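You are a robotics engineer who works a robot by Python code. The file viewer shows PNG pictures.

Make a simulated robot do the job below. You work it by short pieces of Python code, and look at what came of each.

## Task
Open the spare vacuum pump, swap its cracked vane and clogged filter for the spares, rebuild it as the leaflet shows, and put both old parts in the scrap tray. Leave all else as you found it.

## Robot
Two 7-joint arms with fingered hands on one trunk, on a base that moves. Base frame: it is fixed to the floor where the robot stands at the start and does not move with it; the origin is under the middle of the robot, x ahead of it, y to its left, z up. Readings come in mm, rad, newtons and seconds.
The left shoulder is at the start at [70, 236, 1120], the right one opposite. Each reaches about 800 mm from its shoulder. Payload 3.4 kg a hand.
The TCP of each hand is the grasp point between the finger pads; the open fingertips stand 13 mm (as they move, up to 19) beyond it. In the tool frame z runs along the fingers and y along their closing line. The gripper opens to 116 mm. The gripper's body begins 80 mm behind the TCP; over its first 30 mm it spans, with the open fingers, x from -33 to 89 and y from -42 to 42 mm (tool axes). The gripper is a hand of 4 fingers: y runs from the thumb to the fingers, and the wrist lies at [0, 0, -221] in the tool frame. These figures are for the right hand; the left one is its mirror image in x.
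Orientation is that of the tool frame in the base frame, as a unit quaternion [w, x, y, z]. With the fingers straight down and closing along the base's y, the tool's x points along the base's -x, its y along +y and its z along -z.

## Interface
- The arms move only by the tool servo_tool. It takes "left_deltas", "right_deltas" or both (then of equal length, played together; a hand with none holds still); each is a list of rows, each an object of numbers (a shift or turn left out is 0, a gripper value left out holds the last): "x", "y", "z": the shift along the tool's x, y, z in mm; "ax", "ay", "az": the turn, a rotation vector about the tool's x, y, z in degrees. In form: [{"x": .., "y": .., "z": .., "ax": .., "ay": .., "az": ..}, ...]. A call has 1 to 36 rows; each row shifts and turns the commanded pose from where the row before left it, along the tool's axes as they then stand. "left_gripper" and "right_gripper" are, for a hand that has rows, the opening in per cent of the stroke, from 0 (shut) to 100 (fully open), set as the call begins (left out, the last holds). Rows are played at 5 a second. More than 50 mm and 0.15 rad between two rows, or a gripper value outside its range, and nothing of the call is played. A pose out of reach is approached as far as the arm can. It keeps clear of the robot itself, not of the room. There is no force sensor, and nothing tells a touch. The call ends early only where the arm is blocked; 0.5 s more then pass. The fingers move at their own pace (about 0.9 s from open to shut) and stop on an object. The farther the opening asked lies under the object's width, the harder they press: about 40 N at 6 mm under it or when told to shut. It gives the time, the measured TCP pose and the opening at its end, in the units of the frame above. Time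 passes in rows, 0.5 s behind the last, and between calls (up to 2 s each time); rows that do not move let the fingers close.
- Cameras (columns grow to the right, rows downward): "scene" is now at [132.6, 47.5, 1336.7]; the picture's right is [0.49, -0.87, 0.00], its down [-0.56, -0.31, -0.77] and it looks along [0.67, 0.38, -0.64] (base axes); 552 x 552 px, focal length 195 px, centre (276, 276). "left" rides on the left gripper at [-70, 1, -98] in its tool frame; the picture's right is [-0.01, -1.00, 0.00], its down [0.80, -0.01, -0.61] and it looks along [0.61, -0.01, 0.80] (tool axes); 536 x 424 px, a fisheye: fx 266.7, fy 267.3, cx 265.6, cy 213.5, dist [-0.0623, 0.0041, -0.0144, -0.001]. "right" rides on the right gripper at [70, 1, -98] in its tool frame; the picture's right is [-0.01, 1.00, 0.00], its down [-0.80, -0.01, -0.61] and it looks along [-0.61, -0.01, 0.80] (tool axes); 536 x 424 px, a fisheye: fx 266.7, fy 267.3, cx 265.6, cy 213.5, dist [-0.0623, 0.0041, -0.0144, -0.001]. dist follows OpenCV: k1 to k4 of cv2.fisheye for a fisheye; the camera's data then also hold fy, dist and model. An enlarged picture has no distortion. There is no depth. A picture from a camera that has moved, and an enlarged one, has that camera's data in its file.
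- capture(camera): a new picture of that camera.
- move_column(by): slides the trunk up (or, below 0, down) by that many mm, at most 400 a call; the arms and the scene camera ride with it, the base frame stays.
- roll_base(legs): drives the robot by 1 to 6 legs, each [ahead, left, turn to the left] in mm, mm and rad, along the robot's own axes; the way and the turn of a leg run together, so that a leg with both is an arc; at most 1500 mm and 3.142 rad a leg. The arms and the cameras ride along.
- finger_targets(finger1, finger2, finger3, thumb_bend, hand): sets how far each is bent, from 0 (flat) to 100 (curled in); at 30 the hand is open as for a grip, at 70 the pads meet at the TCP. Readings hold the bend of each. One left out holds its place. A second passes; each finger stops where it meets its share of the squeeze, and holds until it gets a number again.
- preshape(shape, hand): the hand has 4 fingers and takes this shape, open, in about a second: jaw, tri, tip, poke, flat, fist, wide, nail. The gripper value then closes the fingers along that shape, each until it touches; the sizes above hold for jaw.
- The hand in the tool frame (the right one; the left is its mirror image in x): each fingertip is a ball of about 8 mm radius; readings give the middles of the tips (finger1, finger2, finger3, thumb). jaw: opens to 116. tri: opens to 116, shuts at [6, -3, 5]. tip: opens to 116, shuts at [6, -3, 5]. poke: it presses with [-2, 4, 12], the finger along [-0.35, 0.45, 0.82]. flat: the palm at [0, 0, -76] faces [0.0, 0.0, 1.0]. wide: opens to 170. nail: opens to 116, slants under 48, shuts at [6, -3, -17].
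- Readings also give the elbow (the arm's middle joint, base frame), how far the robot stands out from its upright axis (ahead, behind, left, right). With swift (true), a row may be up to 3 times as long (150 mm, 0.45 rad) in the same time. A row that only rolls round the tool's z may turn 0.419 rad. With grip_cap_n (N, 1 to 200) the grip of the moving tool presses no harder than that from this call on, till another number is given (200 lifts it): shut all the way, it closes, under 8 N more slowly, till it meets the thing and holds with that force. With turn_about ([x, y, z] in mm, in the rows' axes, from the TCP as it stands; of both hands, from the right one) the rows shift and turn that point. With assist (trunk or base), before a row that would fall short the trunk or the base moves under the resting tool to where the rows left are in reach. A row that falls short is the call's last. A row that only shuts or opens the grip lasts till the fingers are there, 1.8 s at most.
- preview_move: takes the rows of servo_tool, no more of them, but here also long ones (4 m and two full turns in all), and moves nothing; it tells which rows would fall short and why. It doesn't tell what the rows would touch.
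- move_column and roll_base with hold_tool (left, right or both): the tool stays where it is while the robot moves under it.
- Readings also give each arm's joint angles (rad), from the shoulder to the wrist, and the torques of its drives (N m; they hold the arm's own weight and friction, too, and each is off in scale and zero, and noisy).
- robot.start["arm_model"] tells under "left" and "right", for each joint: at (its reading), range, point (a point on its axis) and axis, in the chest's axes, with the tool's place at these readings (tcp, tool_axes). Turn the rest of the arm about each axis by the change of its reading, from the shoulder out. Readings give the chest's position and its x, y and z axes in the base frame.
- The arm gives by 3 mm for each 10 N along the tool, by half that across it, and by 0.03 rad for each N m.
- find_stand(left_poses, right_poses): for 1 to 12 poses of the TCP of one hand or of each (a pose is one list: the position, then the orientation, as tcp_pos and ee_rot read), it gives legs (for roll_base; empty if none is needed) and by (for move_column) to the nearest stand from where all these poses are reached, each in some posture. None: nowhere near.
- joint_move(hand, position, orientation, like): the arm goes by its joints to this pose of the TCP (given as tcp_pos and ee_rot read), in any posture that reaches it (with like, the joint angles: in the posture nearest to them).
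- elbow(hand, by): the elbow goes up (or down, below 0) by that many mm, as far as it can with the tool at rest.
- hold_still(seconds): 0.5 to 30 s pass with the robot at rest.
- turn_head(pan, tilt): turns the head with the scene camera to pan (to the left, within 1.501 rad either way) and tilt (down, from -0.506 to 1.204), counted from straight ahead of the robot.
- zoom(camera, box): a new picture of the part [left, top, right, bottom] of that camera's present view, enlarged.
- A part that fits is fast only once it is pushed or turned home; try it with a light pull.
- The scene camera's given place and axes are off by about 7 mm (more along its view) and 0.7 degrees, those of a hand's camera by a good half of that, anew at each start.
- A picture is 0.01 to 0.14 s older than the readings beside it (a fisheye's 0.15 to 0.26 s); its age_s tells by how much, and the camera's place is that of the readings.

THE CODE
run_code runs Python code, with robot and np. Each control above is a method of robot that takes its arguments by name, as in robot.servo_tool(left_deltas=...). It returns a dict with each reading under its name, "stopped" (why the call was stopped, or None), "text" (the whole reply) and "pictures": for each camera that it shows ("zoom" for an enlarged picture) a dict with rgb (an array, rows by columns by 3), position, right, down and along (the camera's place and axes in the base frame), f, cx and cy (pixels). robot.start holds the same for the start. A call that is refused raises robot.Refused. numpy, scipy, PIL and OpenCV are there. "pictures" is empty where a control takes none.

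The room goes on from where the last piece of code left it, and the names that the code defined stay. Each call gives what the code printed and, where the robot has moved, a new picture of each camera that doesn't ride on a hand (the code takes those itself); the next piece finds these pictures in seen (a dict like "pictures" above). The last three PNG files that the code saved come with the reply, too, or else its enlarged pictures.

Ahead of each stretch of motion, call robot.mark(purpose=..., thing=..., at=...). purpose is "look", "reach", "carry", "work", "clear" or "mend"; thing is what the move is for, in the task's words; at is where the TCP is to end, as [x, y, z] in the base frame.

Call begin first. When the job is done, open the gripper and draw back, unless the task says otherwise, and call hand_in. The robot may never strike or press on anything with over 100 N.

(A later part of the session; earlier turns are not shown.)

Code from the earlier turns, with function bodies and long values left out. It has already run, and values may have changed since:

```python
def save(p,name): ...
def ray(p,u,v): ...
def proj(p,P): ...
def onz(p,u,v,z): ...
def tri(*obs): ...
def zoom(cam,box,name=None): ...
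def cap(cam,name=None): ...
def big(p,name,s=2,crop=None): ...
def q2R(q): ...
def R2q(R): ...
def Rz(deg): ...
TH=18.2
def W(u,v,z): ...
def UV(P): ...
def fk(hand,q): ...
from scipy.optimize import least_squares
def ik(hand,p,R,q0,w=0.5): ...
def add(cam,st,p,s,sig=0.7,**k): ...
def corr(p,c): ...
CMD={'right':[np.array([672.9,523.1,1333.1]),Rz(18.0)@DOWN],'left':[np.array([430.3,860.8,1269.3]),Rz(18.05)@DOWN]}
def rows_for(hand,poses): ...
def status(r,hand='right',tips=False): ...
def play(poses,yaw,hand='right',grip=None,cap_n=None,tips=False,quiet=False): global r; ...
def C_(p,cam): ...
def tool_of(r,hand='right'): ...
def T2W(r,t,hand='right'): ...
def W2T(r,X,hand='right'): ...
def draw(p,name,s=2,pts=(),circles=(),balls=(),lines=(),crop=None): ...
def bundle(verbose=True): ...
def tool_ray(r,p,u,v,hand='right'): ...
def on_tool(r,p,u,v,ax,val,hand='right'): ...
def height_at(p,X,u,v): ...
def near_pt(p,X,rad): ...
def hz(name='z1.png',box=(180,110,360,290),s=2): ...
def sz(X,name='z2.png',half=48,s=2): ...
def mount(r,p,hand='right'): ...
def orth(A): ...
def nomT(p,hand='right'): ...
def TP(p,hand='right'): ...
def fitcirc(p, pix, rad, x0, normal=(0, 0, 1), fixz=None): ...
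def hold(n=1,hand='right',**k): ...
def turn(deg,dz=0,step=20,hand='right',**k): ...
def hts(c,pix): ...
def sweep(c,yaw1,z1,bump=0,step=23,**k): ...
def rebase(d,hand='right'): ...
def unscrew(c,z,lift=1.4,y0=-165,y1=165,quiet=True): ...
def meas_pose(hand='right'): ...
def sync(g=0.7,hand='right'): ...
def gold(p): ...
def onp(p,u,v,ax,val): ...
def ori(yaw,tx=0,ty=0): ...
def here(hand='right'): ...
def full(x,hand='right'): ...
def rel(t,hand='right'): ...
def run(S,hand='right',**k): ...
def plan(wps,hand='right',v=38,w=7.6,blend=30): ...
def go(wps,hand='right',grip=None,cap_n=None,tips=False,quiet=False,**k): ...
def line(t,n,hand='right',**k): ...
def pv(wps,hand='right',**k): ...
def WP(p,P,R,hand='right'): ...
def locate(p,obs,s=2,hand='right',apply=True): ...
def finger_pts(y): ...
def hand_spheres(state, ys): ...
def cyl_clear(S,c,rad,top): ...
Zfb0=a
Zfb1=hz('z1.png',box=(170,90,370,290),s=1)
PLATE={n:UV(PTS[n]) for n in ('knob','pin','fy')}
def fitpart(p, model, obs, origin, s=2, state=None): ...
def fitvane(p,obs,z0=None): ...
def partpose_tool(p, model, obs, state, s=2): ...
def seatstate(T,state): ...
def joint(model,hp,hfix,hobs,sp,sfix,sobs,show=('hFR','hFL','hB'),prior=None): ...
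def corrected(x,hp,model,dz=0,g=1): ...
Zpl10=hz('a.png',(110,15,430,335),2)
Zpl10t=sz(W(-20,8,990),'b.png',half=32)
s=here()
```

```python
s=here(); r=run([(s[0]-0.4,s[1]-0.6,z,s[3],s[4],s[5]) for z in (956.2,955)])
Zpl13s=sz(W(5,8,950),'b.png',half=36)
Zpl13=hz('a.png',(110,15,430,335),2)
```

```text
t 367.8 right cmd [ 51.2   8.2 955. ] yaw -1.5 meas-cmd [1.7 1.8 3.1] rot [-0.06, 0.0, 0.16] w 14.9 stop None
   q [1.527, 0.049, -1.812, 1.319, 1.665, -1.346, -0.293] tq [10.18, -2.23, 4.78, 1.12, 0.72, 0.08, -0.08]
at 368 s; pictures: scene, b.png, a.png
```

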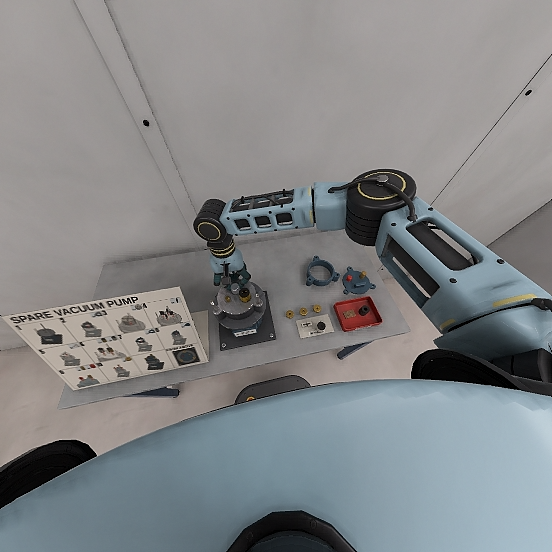

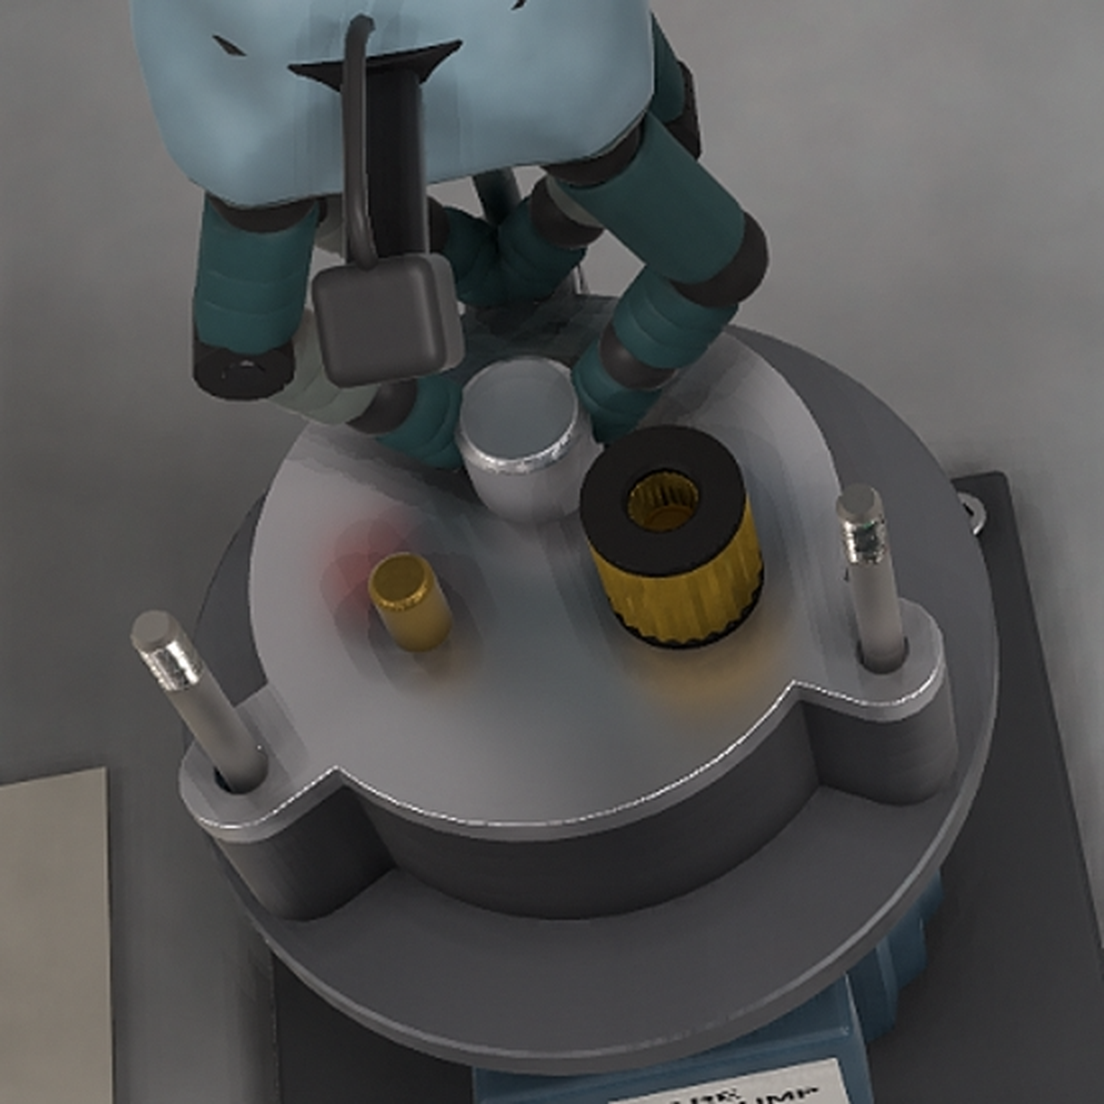

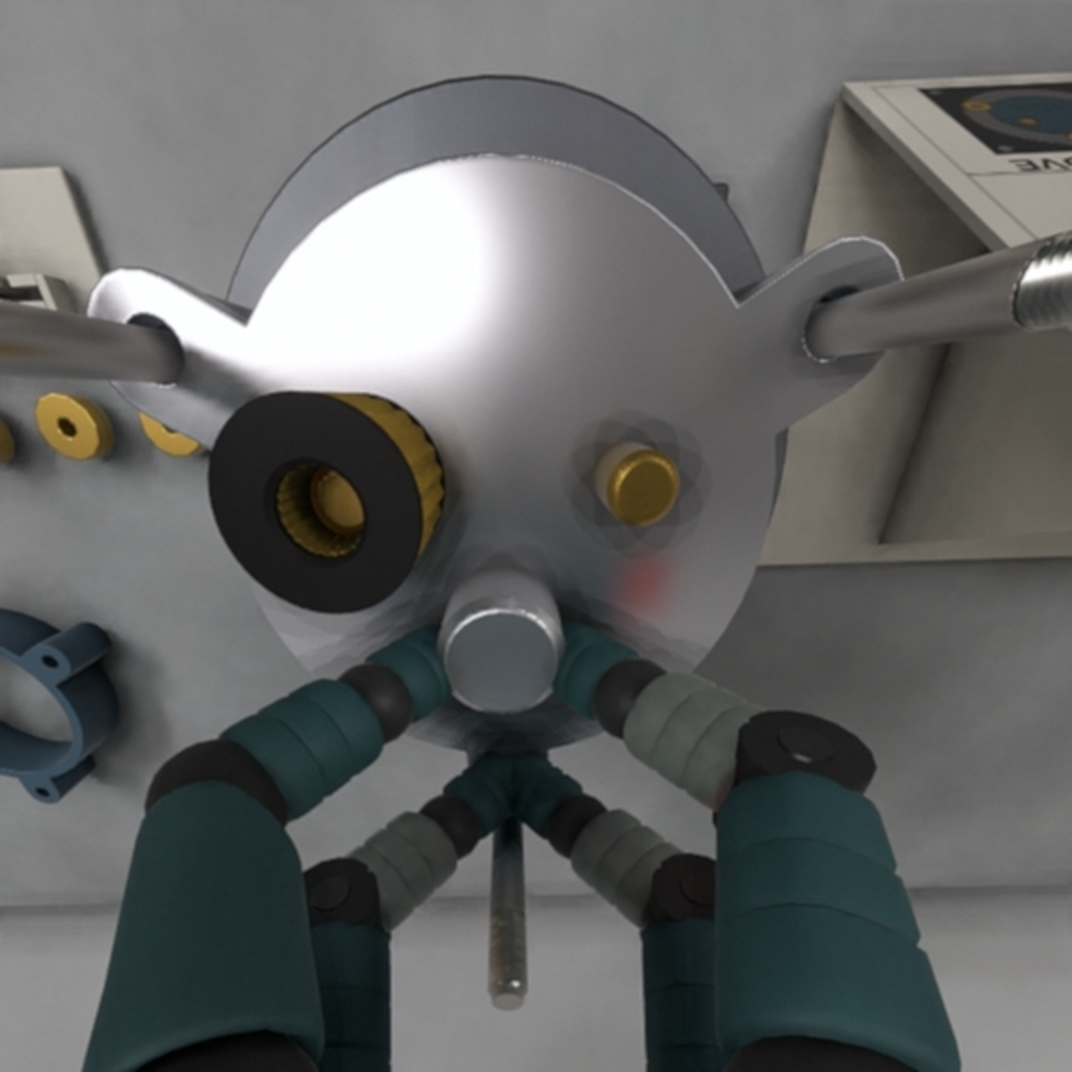

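```python
robot.mark(purpose='clear',thing='end plate',at=W(51,8,1010).tolist())
s=here(); r=run([(s[0],s[1],z,s[3],s[4],s[5]) for z in (956.5,957.5,958.5,959,959.5,960)],grip=28,tips=True)
Zpl14=hz('c.png',(110,15,430,335),2)
r=go([(51,8.2,1000,-1.5,0,3)],v=22,quiet=True)
robot.mark(purpose='reach',thing='spare filter',at=W(-85,-255.5,778).tolist())
r=go([(45,0,1050,-5,0,0),(-30,-160,1050,-25,0,0),(-85.5,-256,880,-58,0,0),(-85.5,-256,803)],grip=16,blend=40,tips=True)
Zf0=hz('a.png',(200,110,335,245),2)
Zf0s=sz(W(5,8,950),'b.png',half=36)
```

```text
t 369.4 right cmd [ 51.2   8.2 960. ] yaw -1.5 meas-cmd [ 0.8  0.5 -0.7] rot [-0.06, 0.0, 0.16] w 32.6 stop None
   q [1.531, 0.056, -1.808, 1.33, 1.667, -1.351, -0.29] tq [12.72, -0.68, 6.27, -0.36, 0.02, 0.05, -0.09]
   tips [[19.3, 23.8, 4.2], [-19.1, 24.4, 5.1], [-19.4, -25.1, 5.3], [18.7, -22.9, 4.9]] [59.0, 59.0, 59.0, 59.0]
t 374.5 right cmd [ -85.5 -256.   803. ] yaw -58.0 meas-cmd [ 0.2  0.5 -0.8] rot [0.23, 0.11, 0.07] w 18.2 stop None
   q [1.306, 0.953, -2.187, 2.08, 0.935, -0.967, 0.82] tq [7.76, -0.29, 4.21, 1.45, 0.0, 0.17, -0.08]
   tips [[18.9, 16.7, 4.5], [-19.3, 17.4, 4.1], [-19.2, -17.2, 4.4], [19.0, -16.2, 5.3]] [64.0, 64.0, 64.0, 64.0]
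at 374 s; pictures: scene, c.png, a.png, b.png
```

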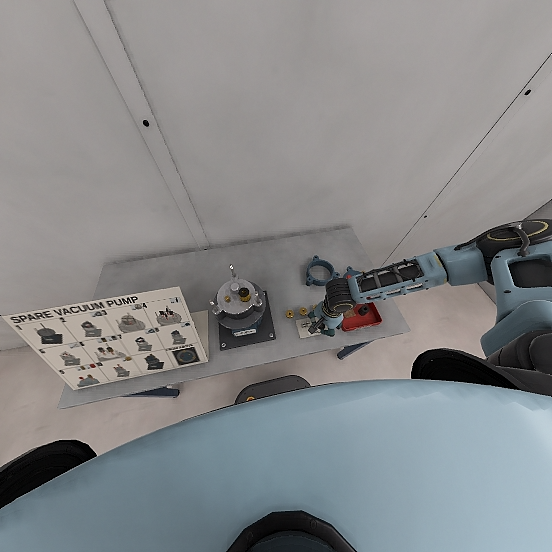

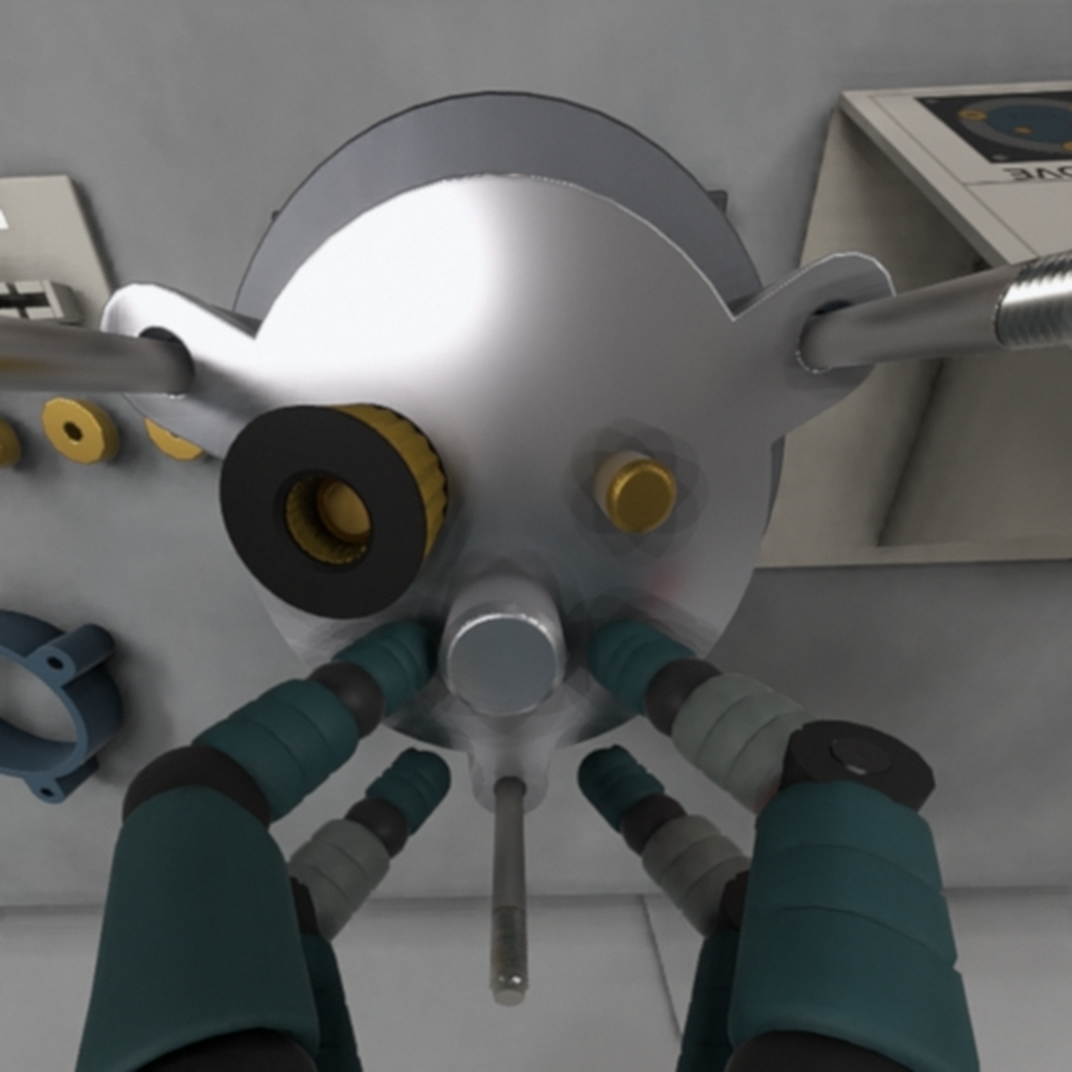

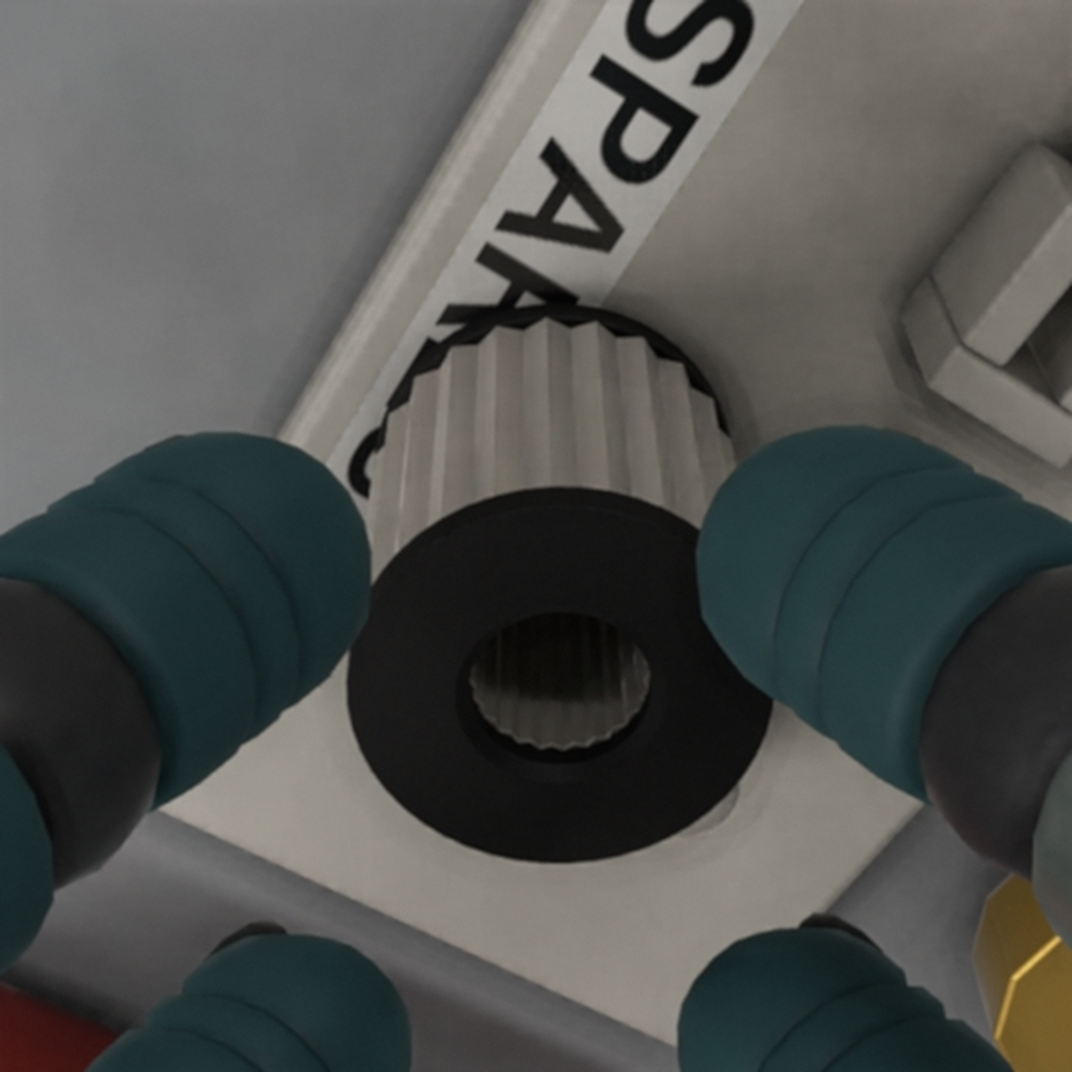

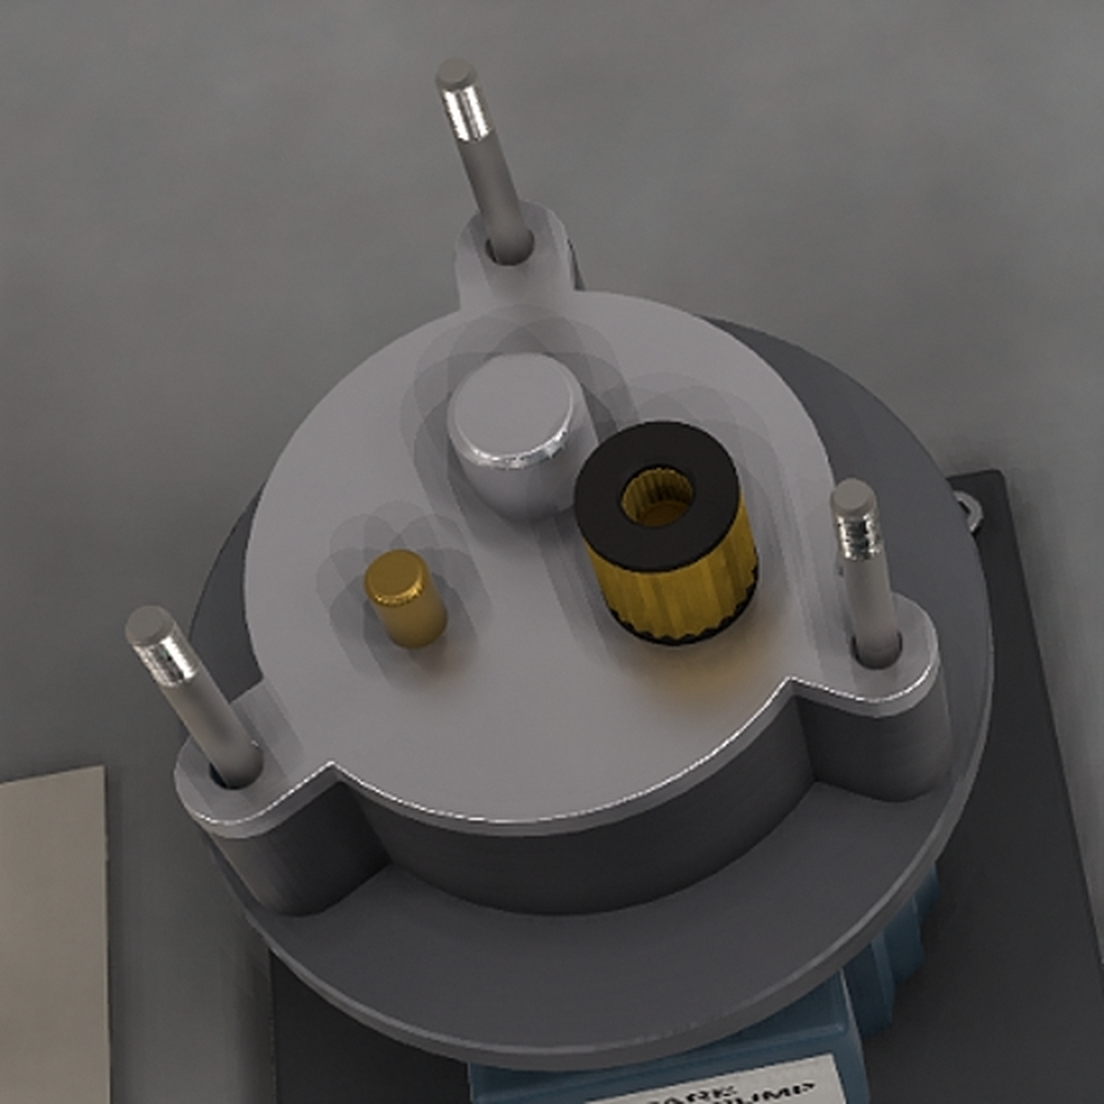

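```python
c,res=fitcirc(TP(Zf0),np.array([(347,680),(560,487),(560,862),(773,705),(400,553),(690,525),(400,795),(715,800)])/2,15.2,(0,0,20)); print(c,res)
d=Rz(-TH)@CMD['right'][1]@(c-np.array([1.0,0.2,-3.0])); print(d, here()[:3]+d)
t=here()[:3]+d; t[2]=np.clip(t[2],776,779.5)
r=go([(t[0],t[1],797),t],v=12,blend=4)
Zf1=hz('a.png',(200,130,335,265),2)
big(Zfb0,'b.png',2); big(Zfb1,'c.png',2)
```

```text
[-0.3  1.6 19.8] [-0.2  0.3  0.5 -0.2  0.  -0.  -0.2 -0.1]
[  1.9  -0.3 -22.8] [ -83.6 -256.3  780.2]
t 375.7 right cmd [ -83.6 -256.3  779.5] yaw -58.0 meas-cmd [ 2.4 -0.  -1.1] rot [0.23, 0.11, 0.07] w 18.2 stop None
   q [1.251, 0.909, -2.183, 1.998, 0.918, -0.923, 0.82] tq [8.35, 0.94, 4.07, 1.94, -0.14, 0.2, 0.01]
at 376 s; pictures: scene, a.png, b.png, c.png
```

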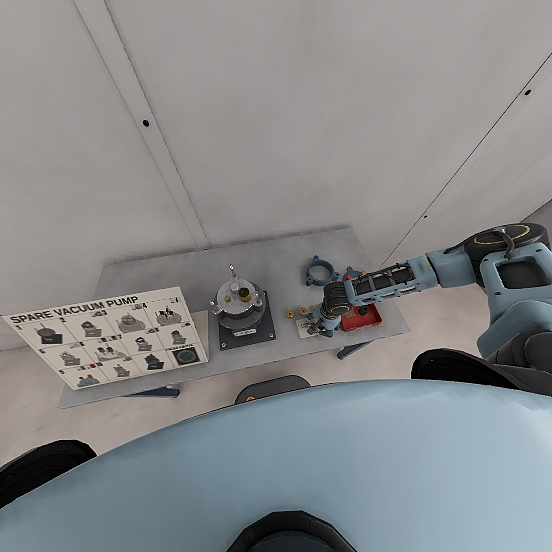

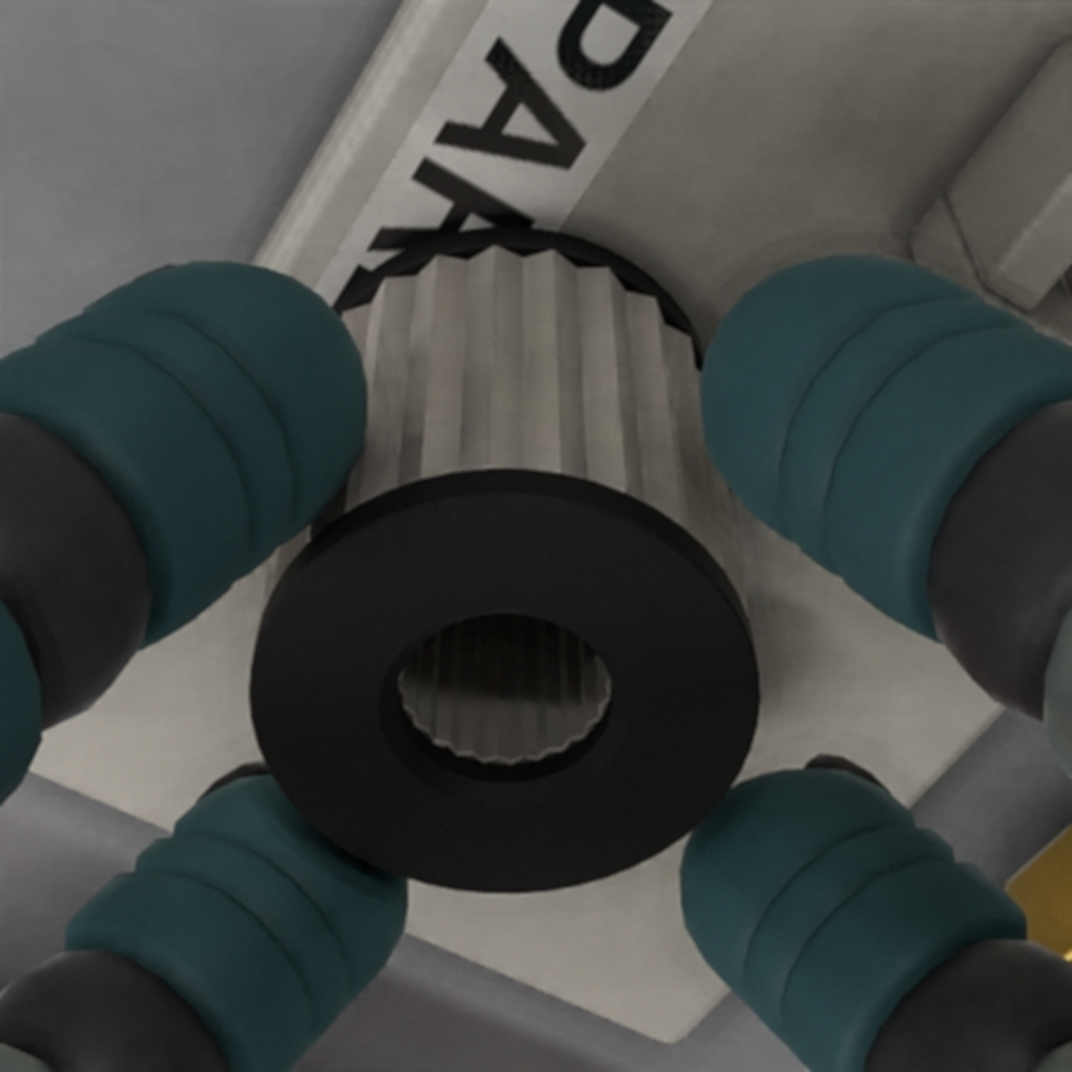

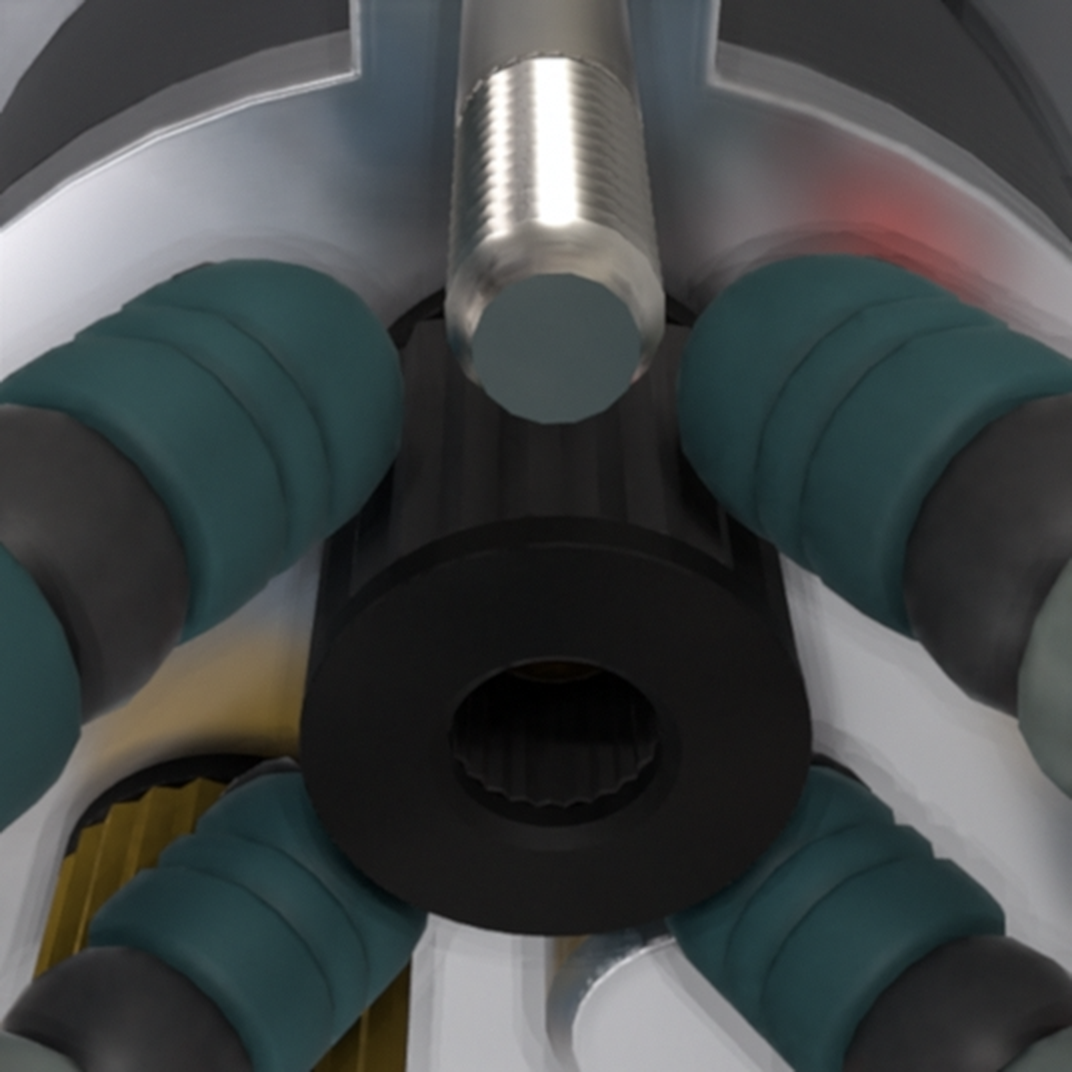

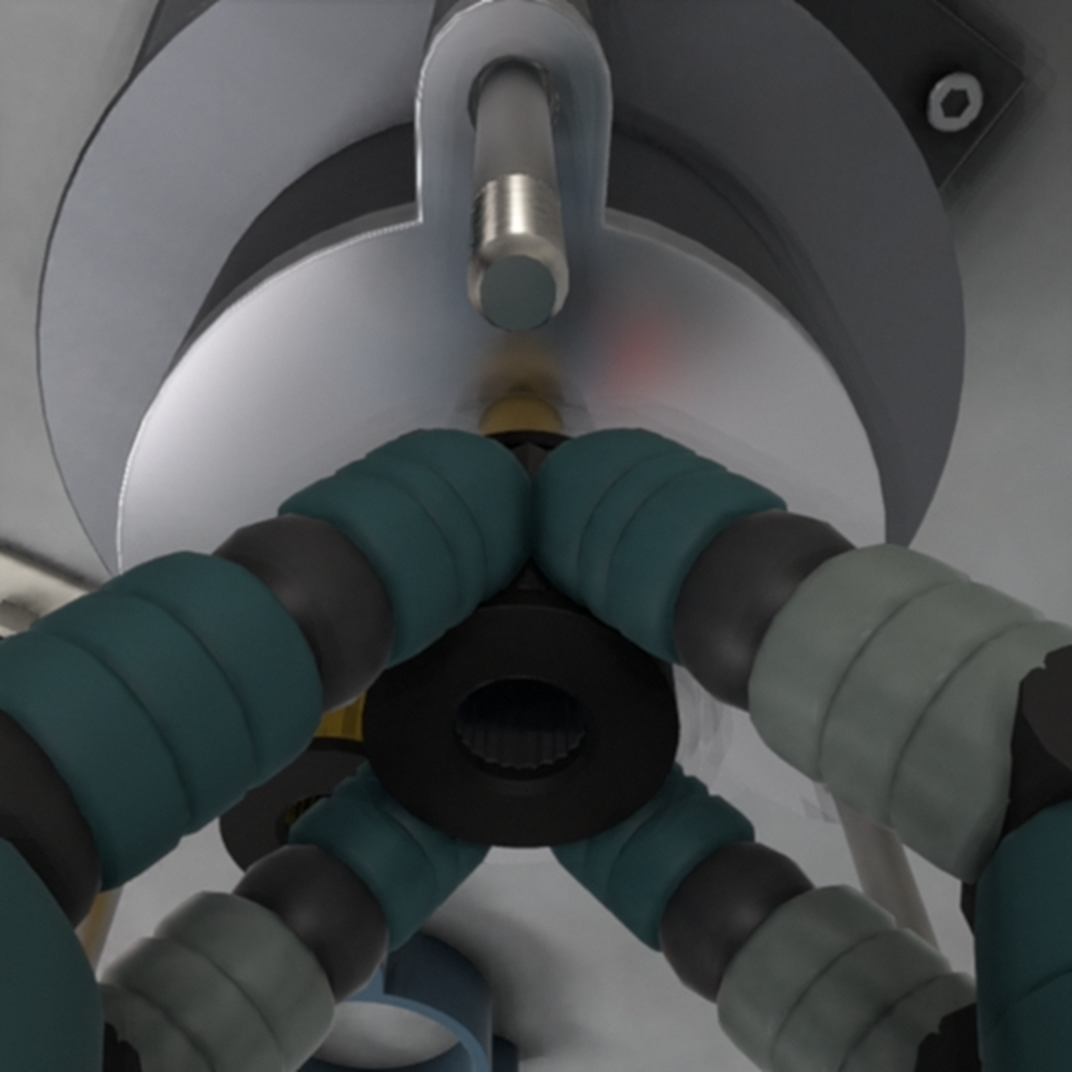

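```python
c,res=fitcirc(TP(Zf1),np.array([(250,690),(505,469),(505,891),(759,690),(310,545),(690,535),(310,825),(700,822)])/2,15.2,(0,0,0)); print(c,res)
c0,res=fitcirc(TP(Zfb0),np.array([(299,735),(555,516),(555,935),(811,735),(360,591),(740,582),(360,870),(750,866)])/2,15.2,(0,0,0)); print(c0,res)
d=Rz(-TH)@CMD['right'][1]@((c-np.array([0.5,0.2,0]))*[1,1,0]); print(d)
t=here(); t[:2]+=0.8*d[:2]; t[2]-=0.5
r=run([t]*2,quiet=True)
r=hold(8,grip=3,cap_n=6,tips=True)
Zf2=hz('a.png',(200,130,335,265),2)
robot.mark(purpose='carry',thing='spare filter',at=W(-0.4,34,974).tolist())
r=run([np.r_[t[:2],t[2]+dz,t[3:]] for dz in (2,6,13,24)],tips=True)
Zf3=hz('b.png',(200,130,335,265),2)
```

```text
[ 2.9 -2.2 -3.4] [-0.5  0.4  0.2 -0.5 -0.1  0.1  0.2  0.1]
[ 1.2  0.7 -5.6] [-0.5  0.5  0.3 -0.5  0.  -0.1  0.1  0.1]
[-3.3  0.8  0. ]
t 379.2 right cmd [ -86.2 -255.7  779. ] yaw -58.0 meas-cmd [ 1.3  0.4 -2. ] rot [0.23, 0.11, 0.07] w 4.1 stop None
   q [1.244, 0.908, -2.185, 2.004, 0.906, -0.923, 0.833] tq [8.31, 0.53, 4.2, 2.09, -0.11, 0.17, -0.11]
   tips [[18.9, 7.1, 3.3], [-19.2, 7.9, 3.4], [-18.7, -8.3, 4.2], [18.7, -8.2, 4.1]] [71.0, 70.0, 70.0, 69.0]
t 380.7 right cmd [ -86.2 -255.7  803. ] yaw -58.0 meas-cmd [ 0.9  1.4 -1. ] rot [0.23, 0.11, 0.07] w 2.6 stop None
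   q [1.292, 0.955, -2.171, 2.079, 0.934, -0.974, 0.817] tq [8.73, 0.25, 3.8, 2.39, -0.06, 0.09, -0.15]
   tips [[18.5, 7.3, 3.7], [-19.2, 7.9, 3.4], [-18.7, -8.3, 4.2], [18.7, -8.2, 4.1]] [71.0, 70.0, 70.0, 69.0]
at 381 s; pictures: scene, a.png, b.png
```

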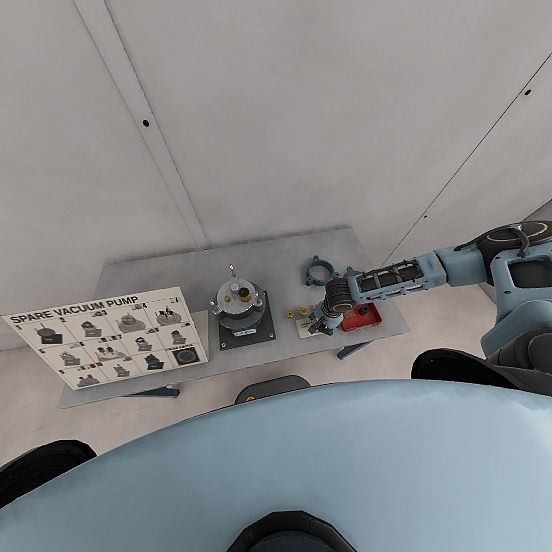

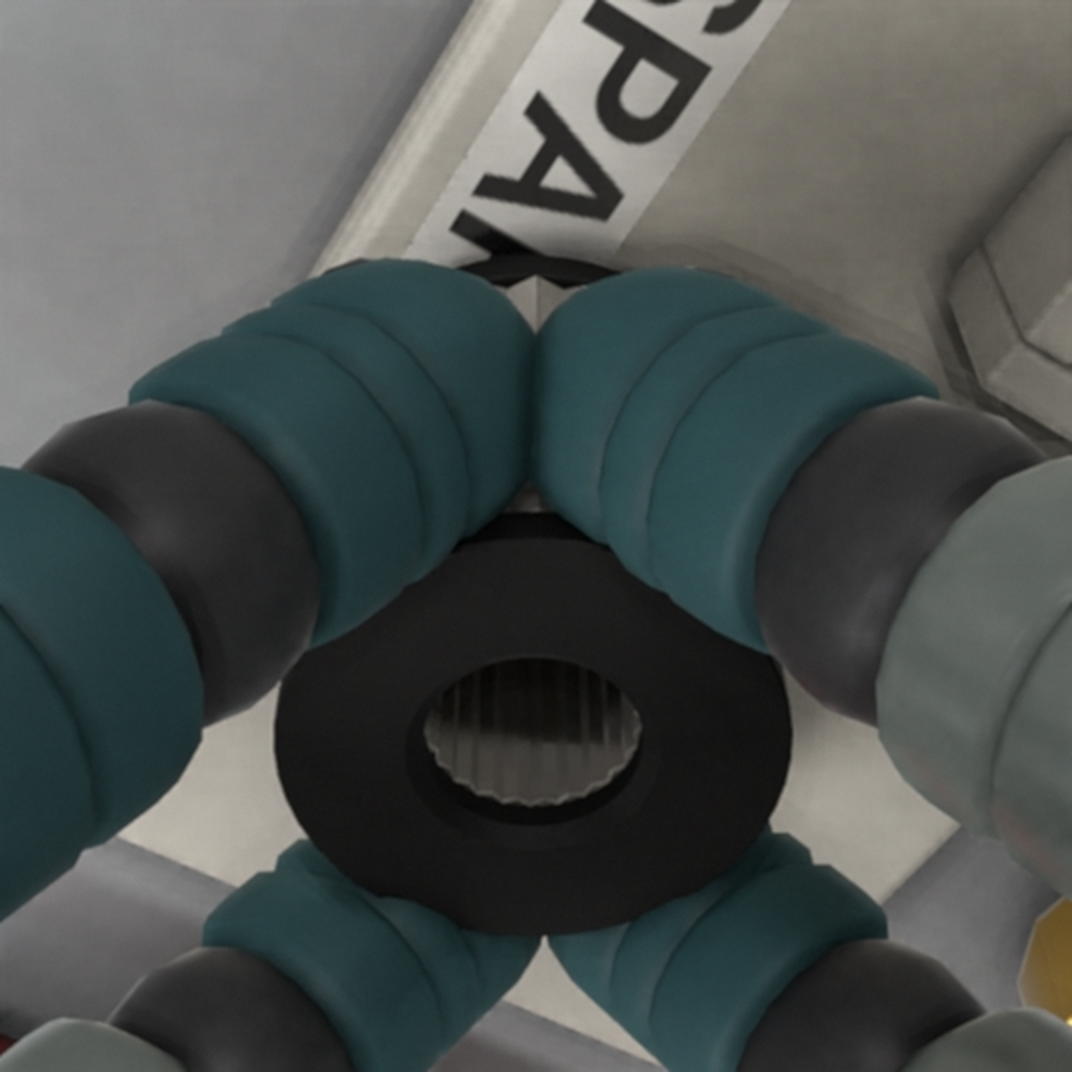

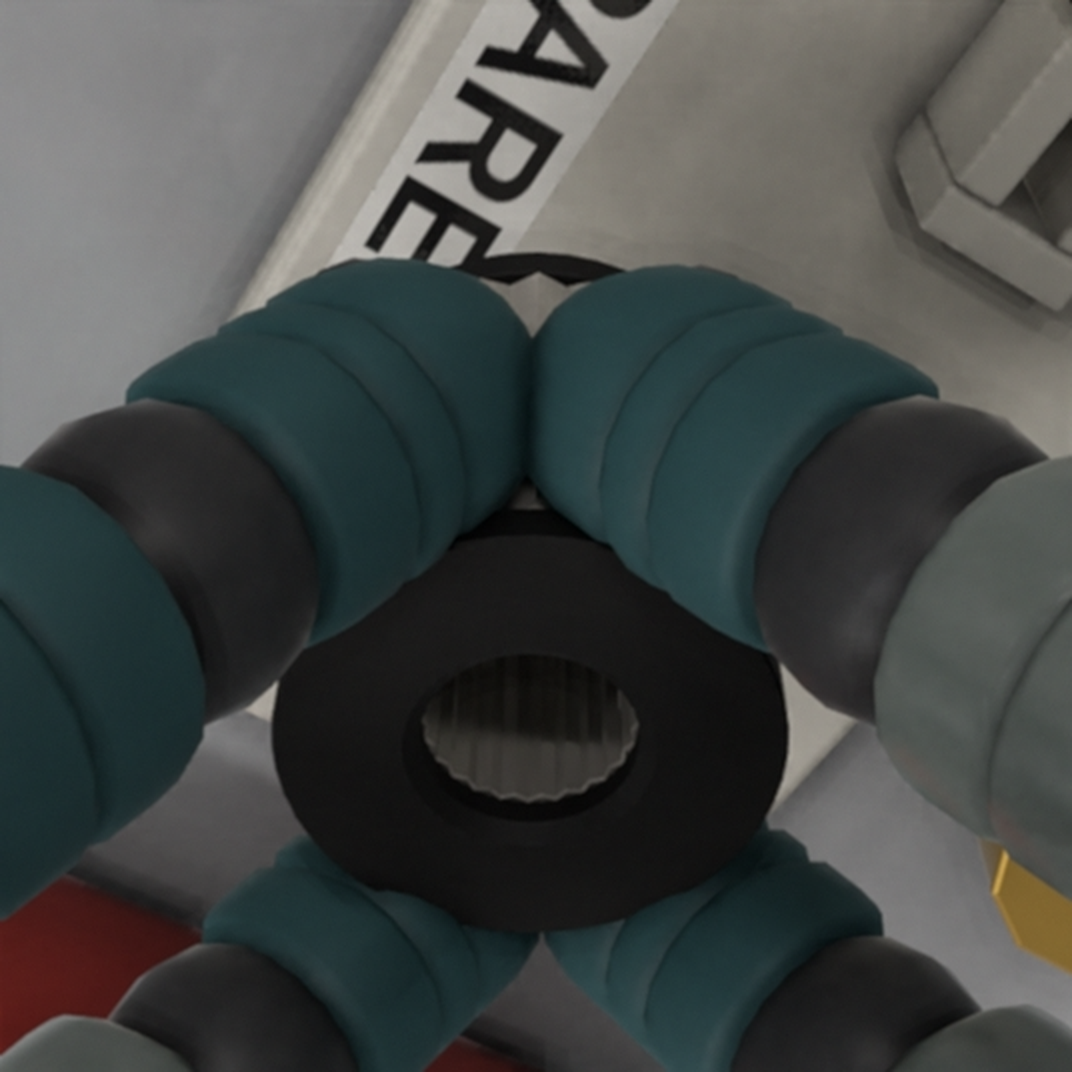

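```python
def fitcyl(p,top,bot,rad=15.2,h=33.5):
    t=TP(p)
    def f(x):
        a=np.array([x[3],x[4],1.]); a/=np.linalg.norm(a); out=[]
        for pts,c in ((top,x[:3]),(bot,x[:3]+h*a)):
            for u,v in pts:
                o,d=ray(t,u/2,v/2); X=o+d*((c-o)@a)/(d@a); out.append(np.linalg.norm(X-c)-rad)
        return np.r_[out,x[3]*3,x[4]*3]
    so=least_squares(f,[0,0,0,0,0]); x=so.x; print('top',x[:3],'bottom',x[:3]+h*np.array([x[3],x[4],1]),'res',np.round(so.fun,1)); return x
xf1=fitcyl(Zf1,[(250,690),(505,495),(505,891),(759,690),(310,825),(700,822)],[(515,228),(420,247),(620,255),(345,295),(690,320)])
xf=fitcyl(Zf3,[(272,735),(530,534),(530,932),(787,735),(335,870),(725,866)],[(540,253),(470,263),(615,265)])
q=C_(Zf0s,'scene')
for n,uv,z in (('pin',(396,573),964.5),('sFL',(149,625),1003.7),('sFR',(853,496),1003.7),('sB',(456,72),1003.5),('knob',(514,406),966.8)): print(n,UV(onz(q,uv[0]/2,uv[1]/2,z)))
r=go([(-80,-240,900),(-30,-150,1066),(-0.8,33.3,1066),(-0.8,33.3,1016)],blend=42,quiet=True)
r=go([(-0.8,33.3,1002)],v=8,tips=True)
Zf4=hz('a.png',(110,15,430,335),2)
Zf4b=hz('b.png',(200,90,335,225),2)
Zf4s=sz(W(0,25,975),'c.png',half=32)
```

```text
top [ 0.2 -2.3 -1. ] bottom [ 0.3 -2.  32.5] res [-0.1  0.  -0.1  0.   0.2 -0.   0.  -0.2  0.1  0.1  0.   0.   0. ]
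top [-0.2 -0.8 -4.4] bottom [ 0.1 -0.2 29.1] res [-0.2  0.1 -0.1 -0.1  0.3 -0.   0.  -0.1  0.1  0.   0.1]
pin [ -0.8  33.1 964.5]
sFL [ -22.8   67.8 1003.7]
sFR [ -23.3  -51.9 1003.7]
sB [  81.3    7.4 1003.5]
knob [ 28.6   8.1 966.8]
t 385.9 right cmd [  -0.8   33.3 1002. ] yaw -58.0 meas-cmd [ 0.4 -0.4  0.8] rot [0.23, 0.11, 0.07] w 2.4 stop None
   q [1.62, 0.051, -1.768, 1.58, 1.62, -1.372, 0.958] tq [11.58, -0.93, 6.35, -0.84, -0.08, 0.18, -0.08]
   tips [[18.5, 7.3, 3.7], [-19.2, 7.9, 3.4], [-18.7, -8.3, 4.2], [18.7, -8.2, 4.1]] [71.0, 70.0, 70.0, 69.0]
at 386 s; pictures: scene, a.png, b.png, c.png
```

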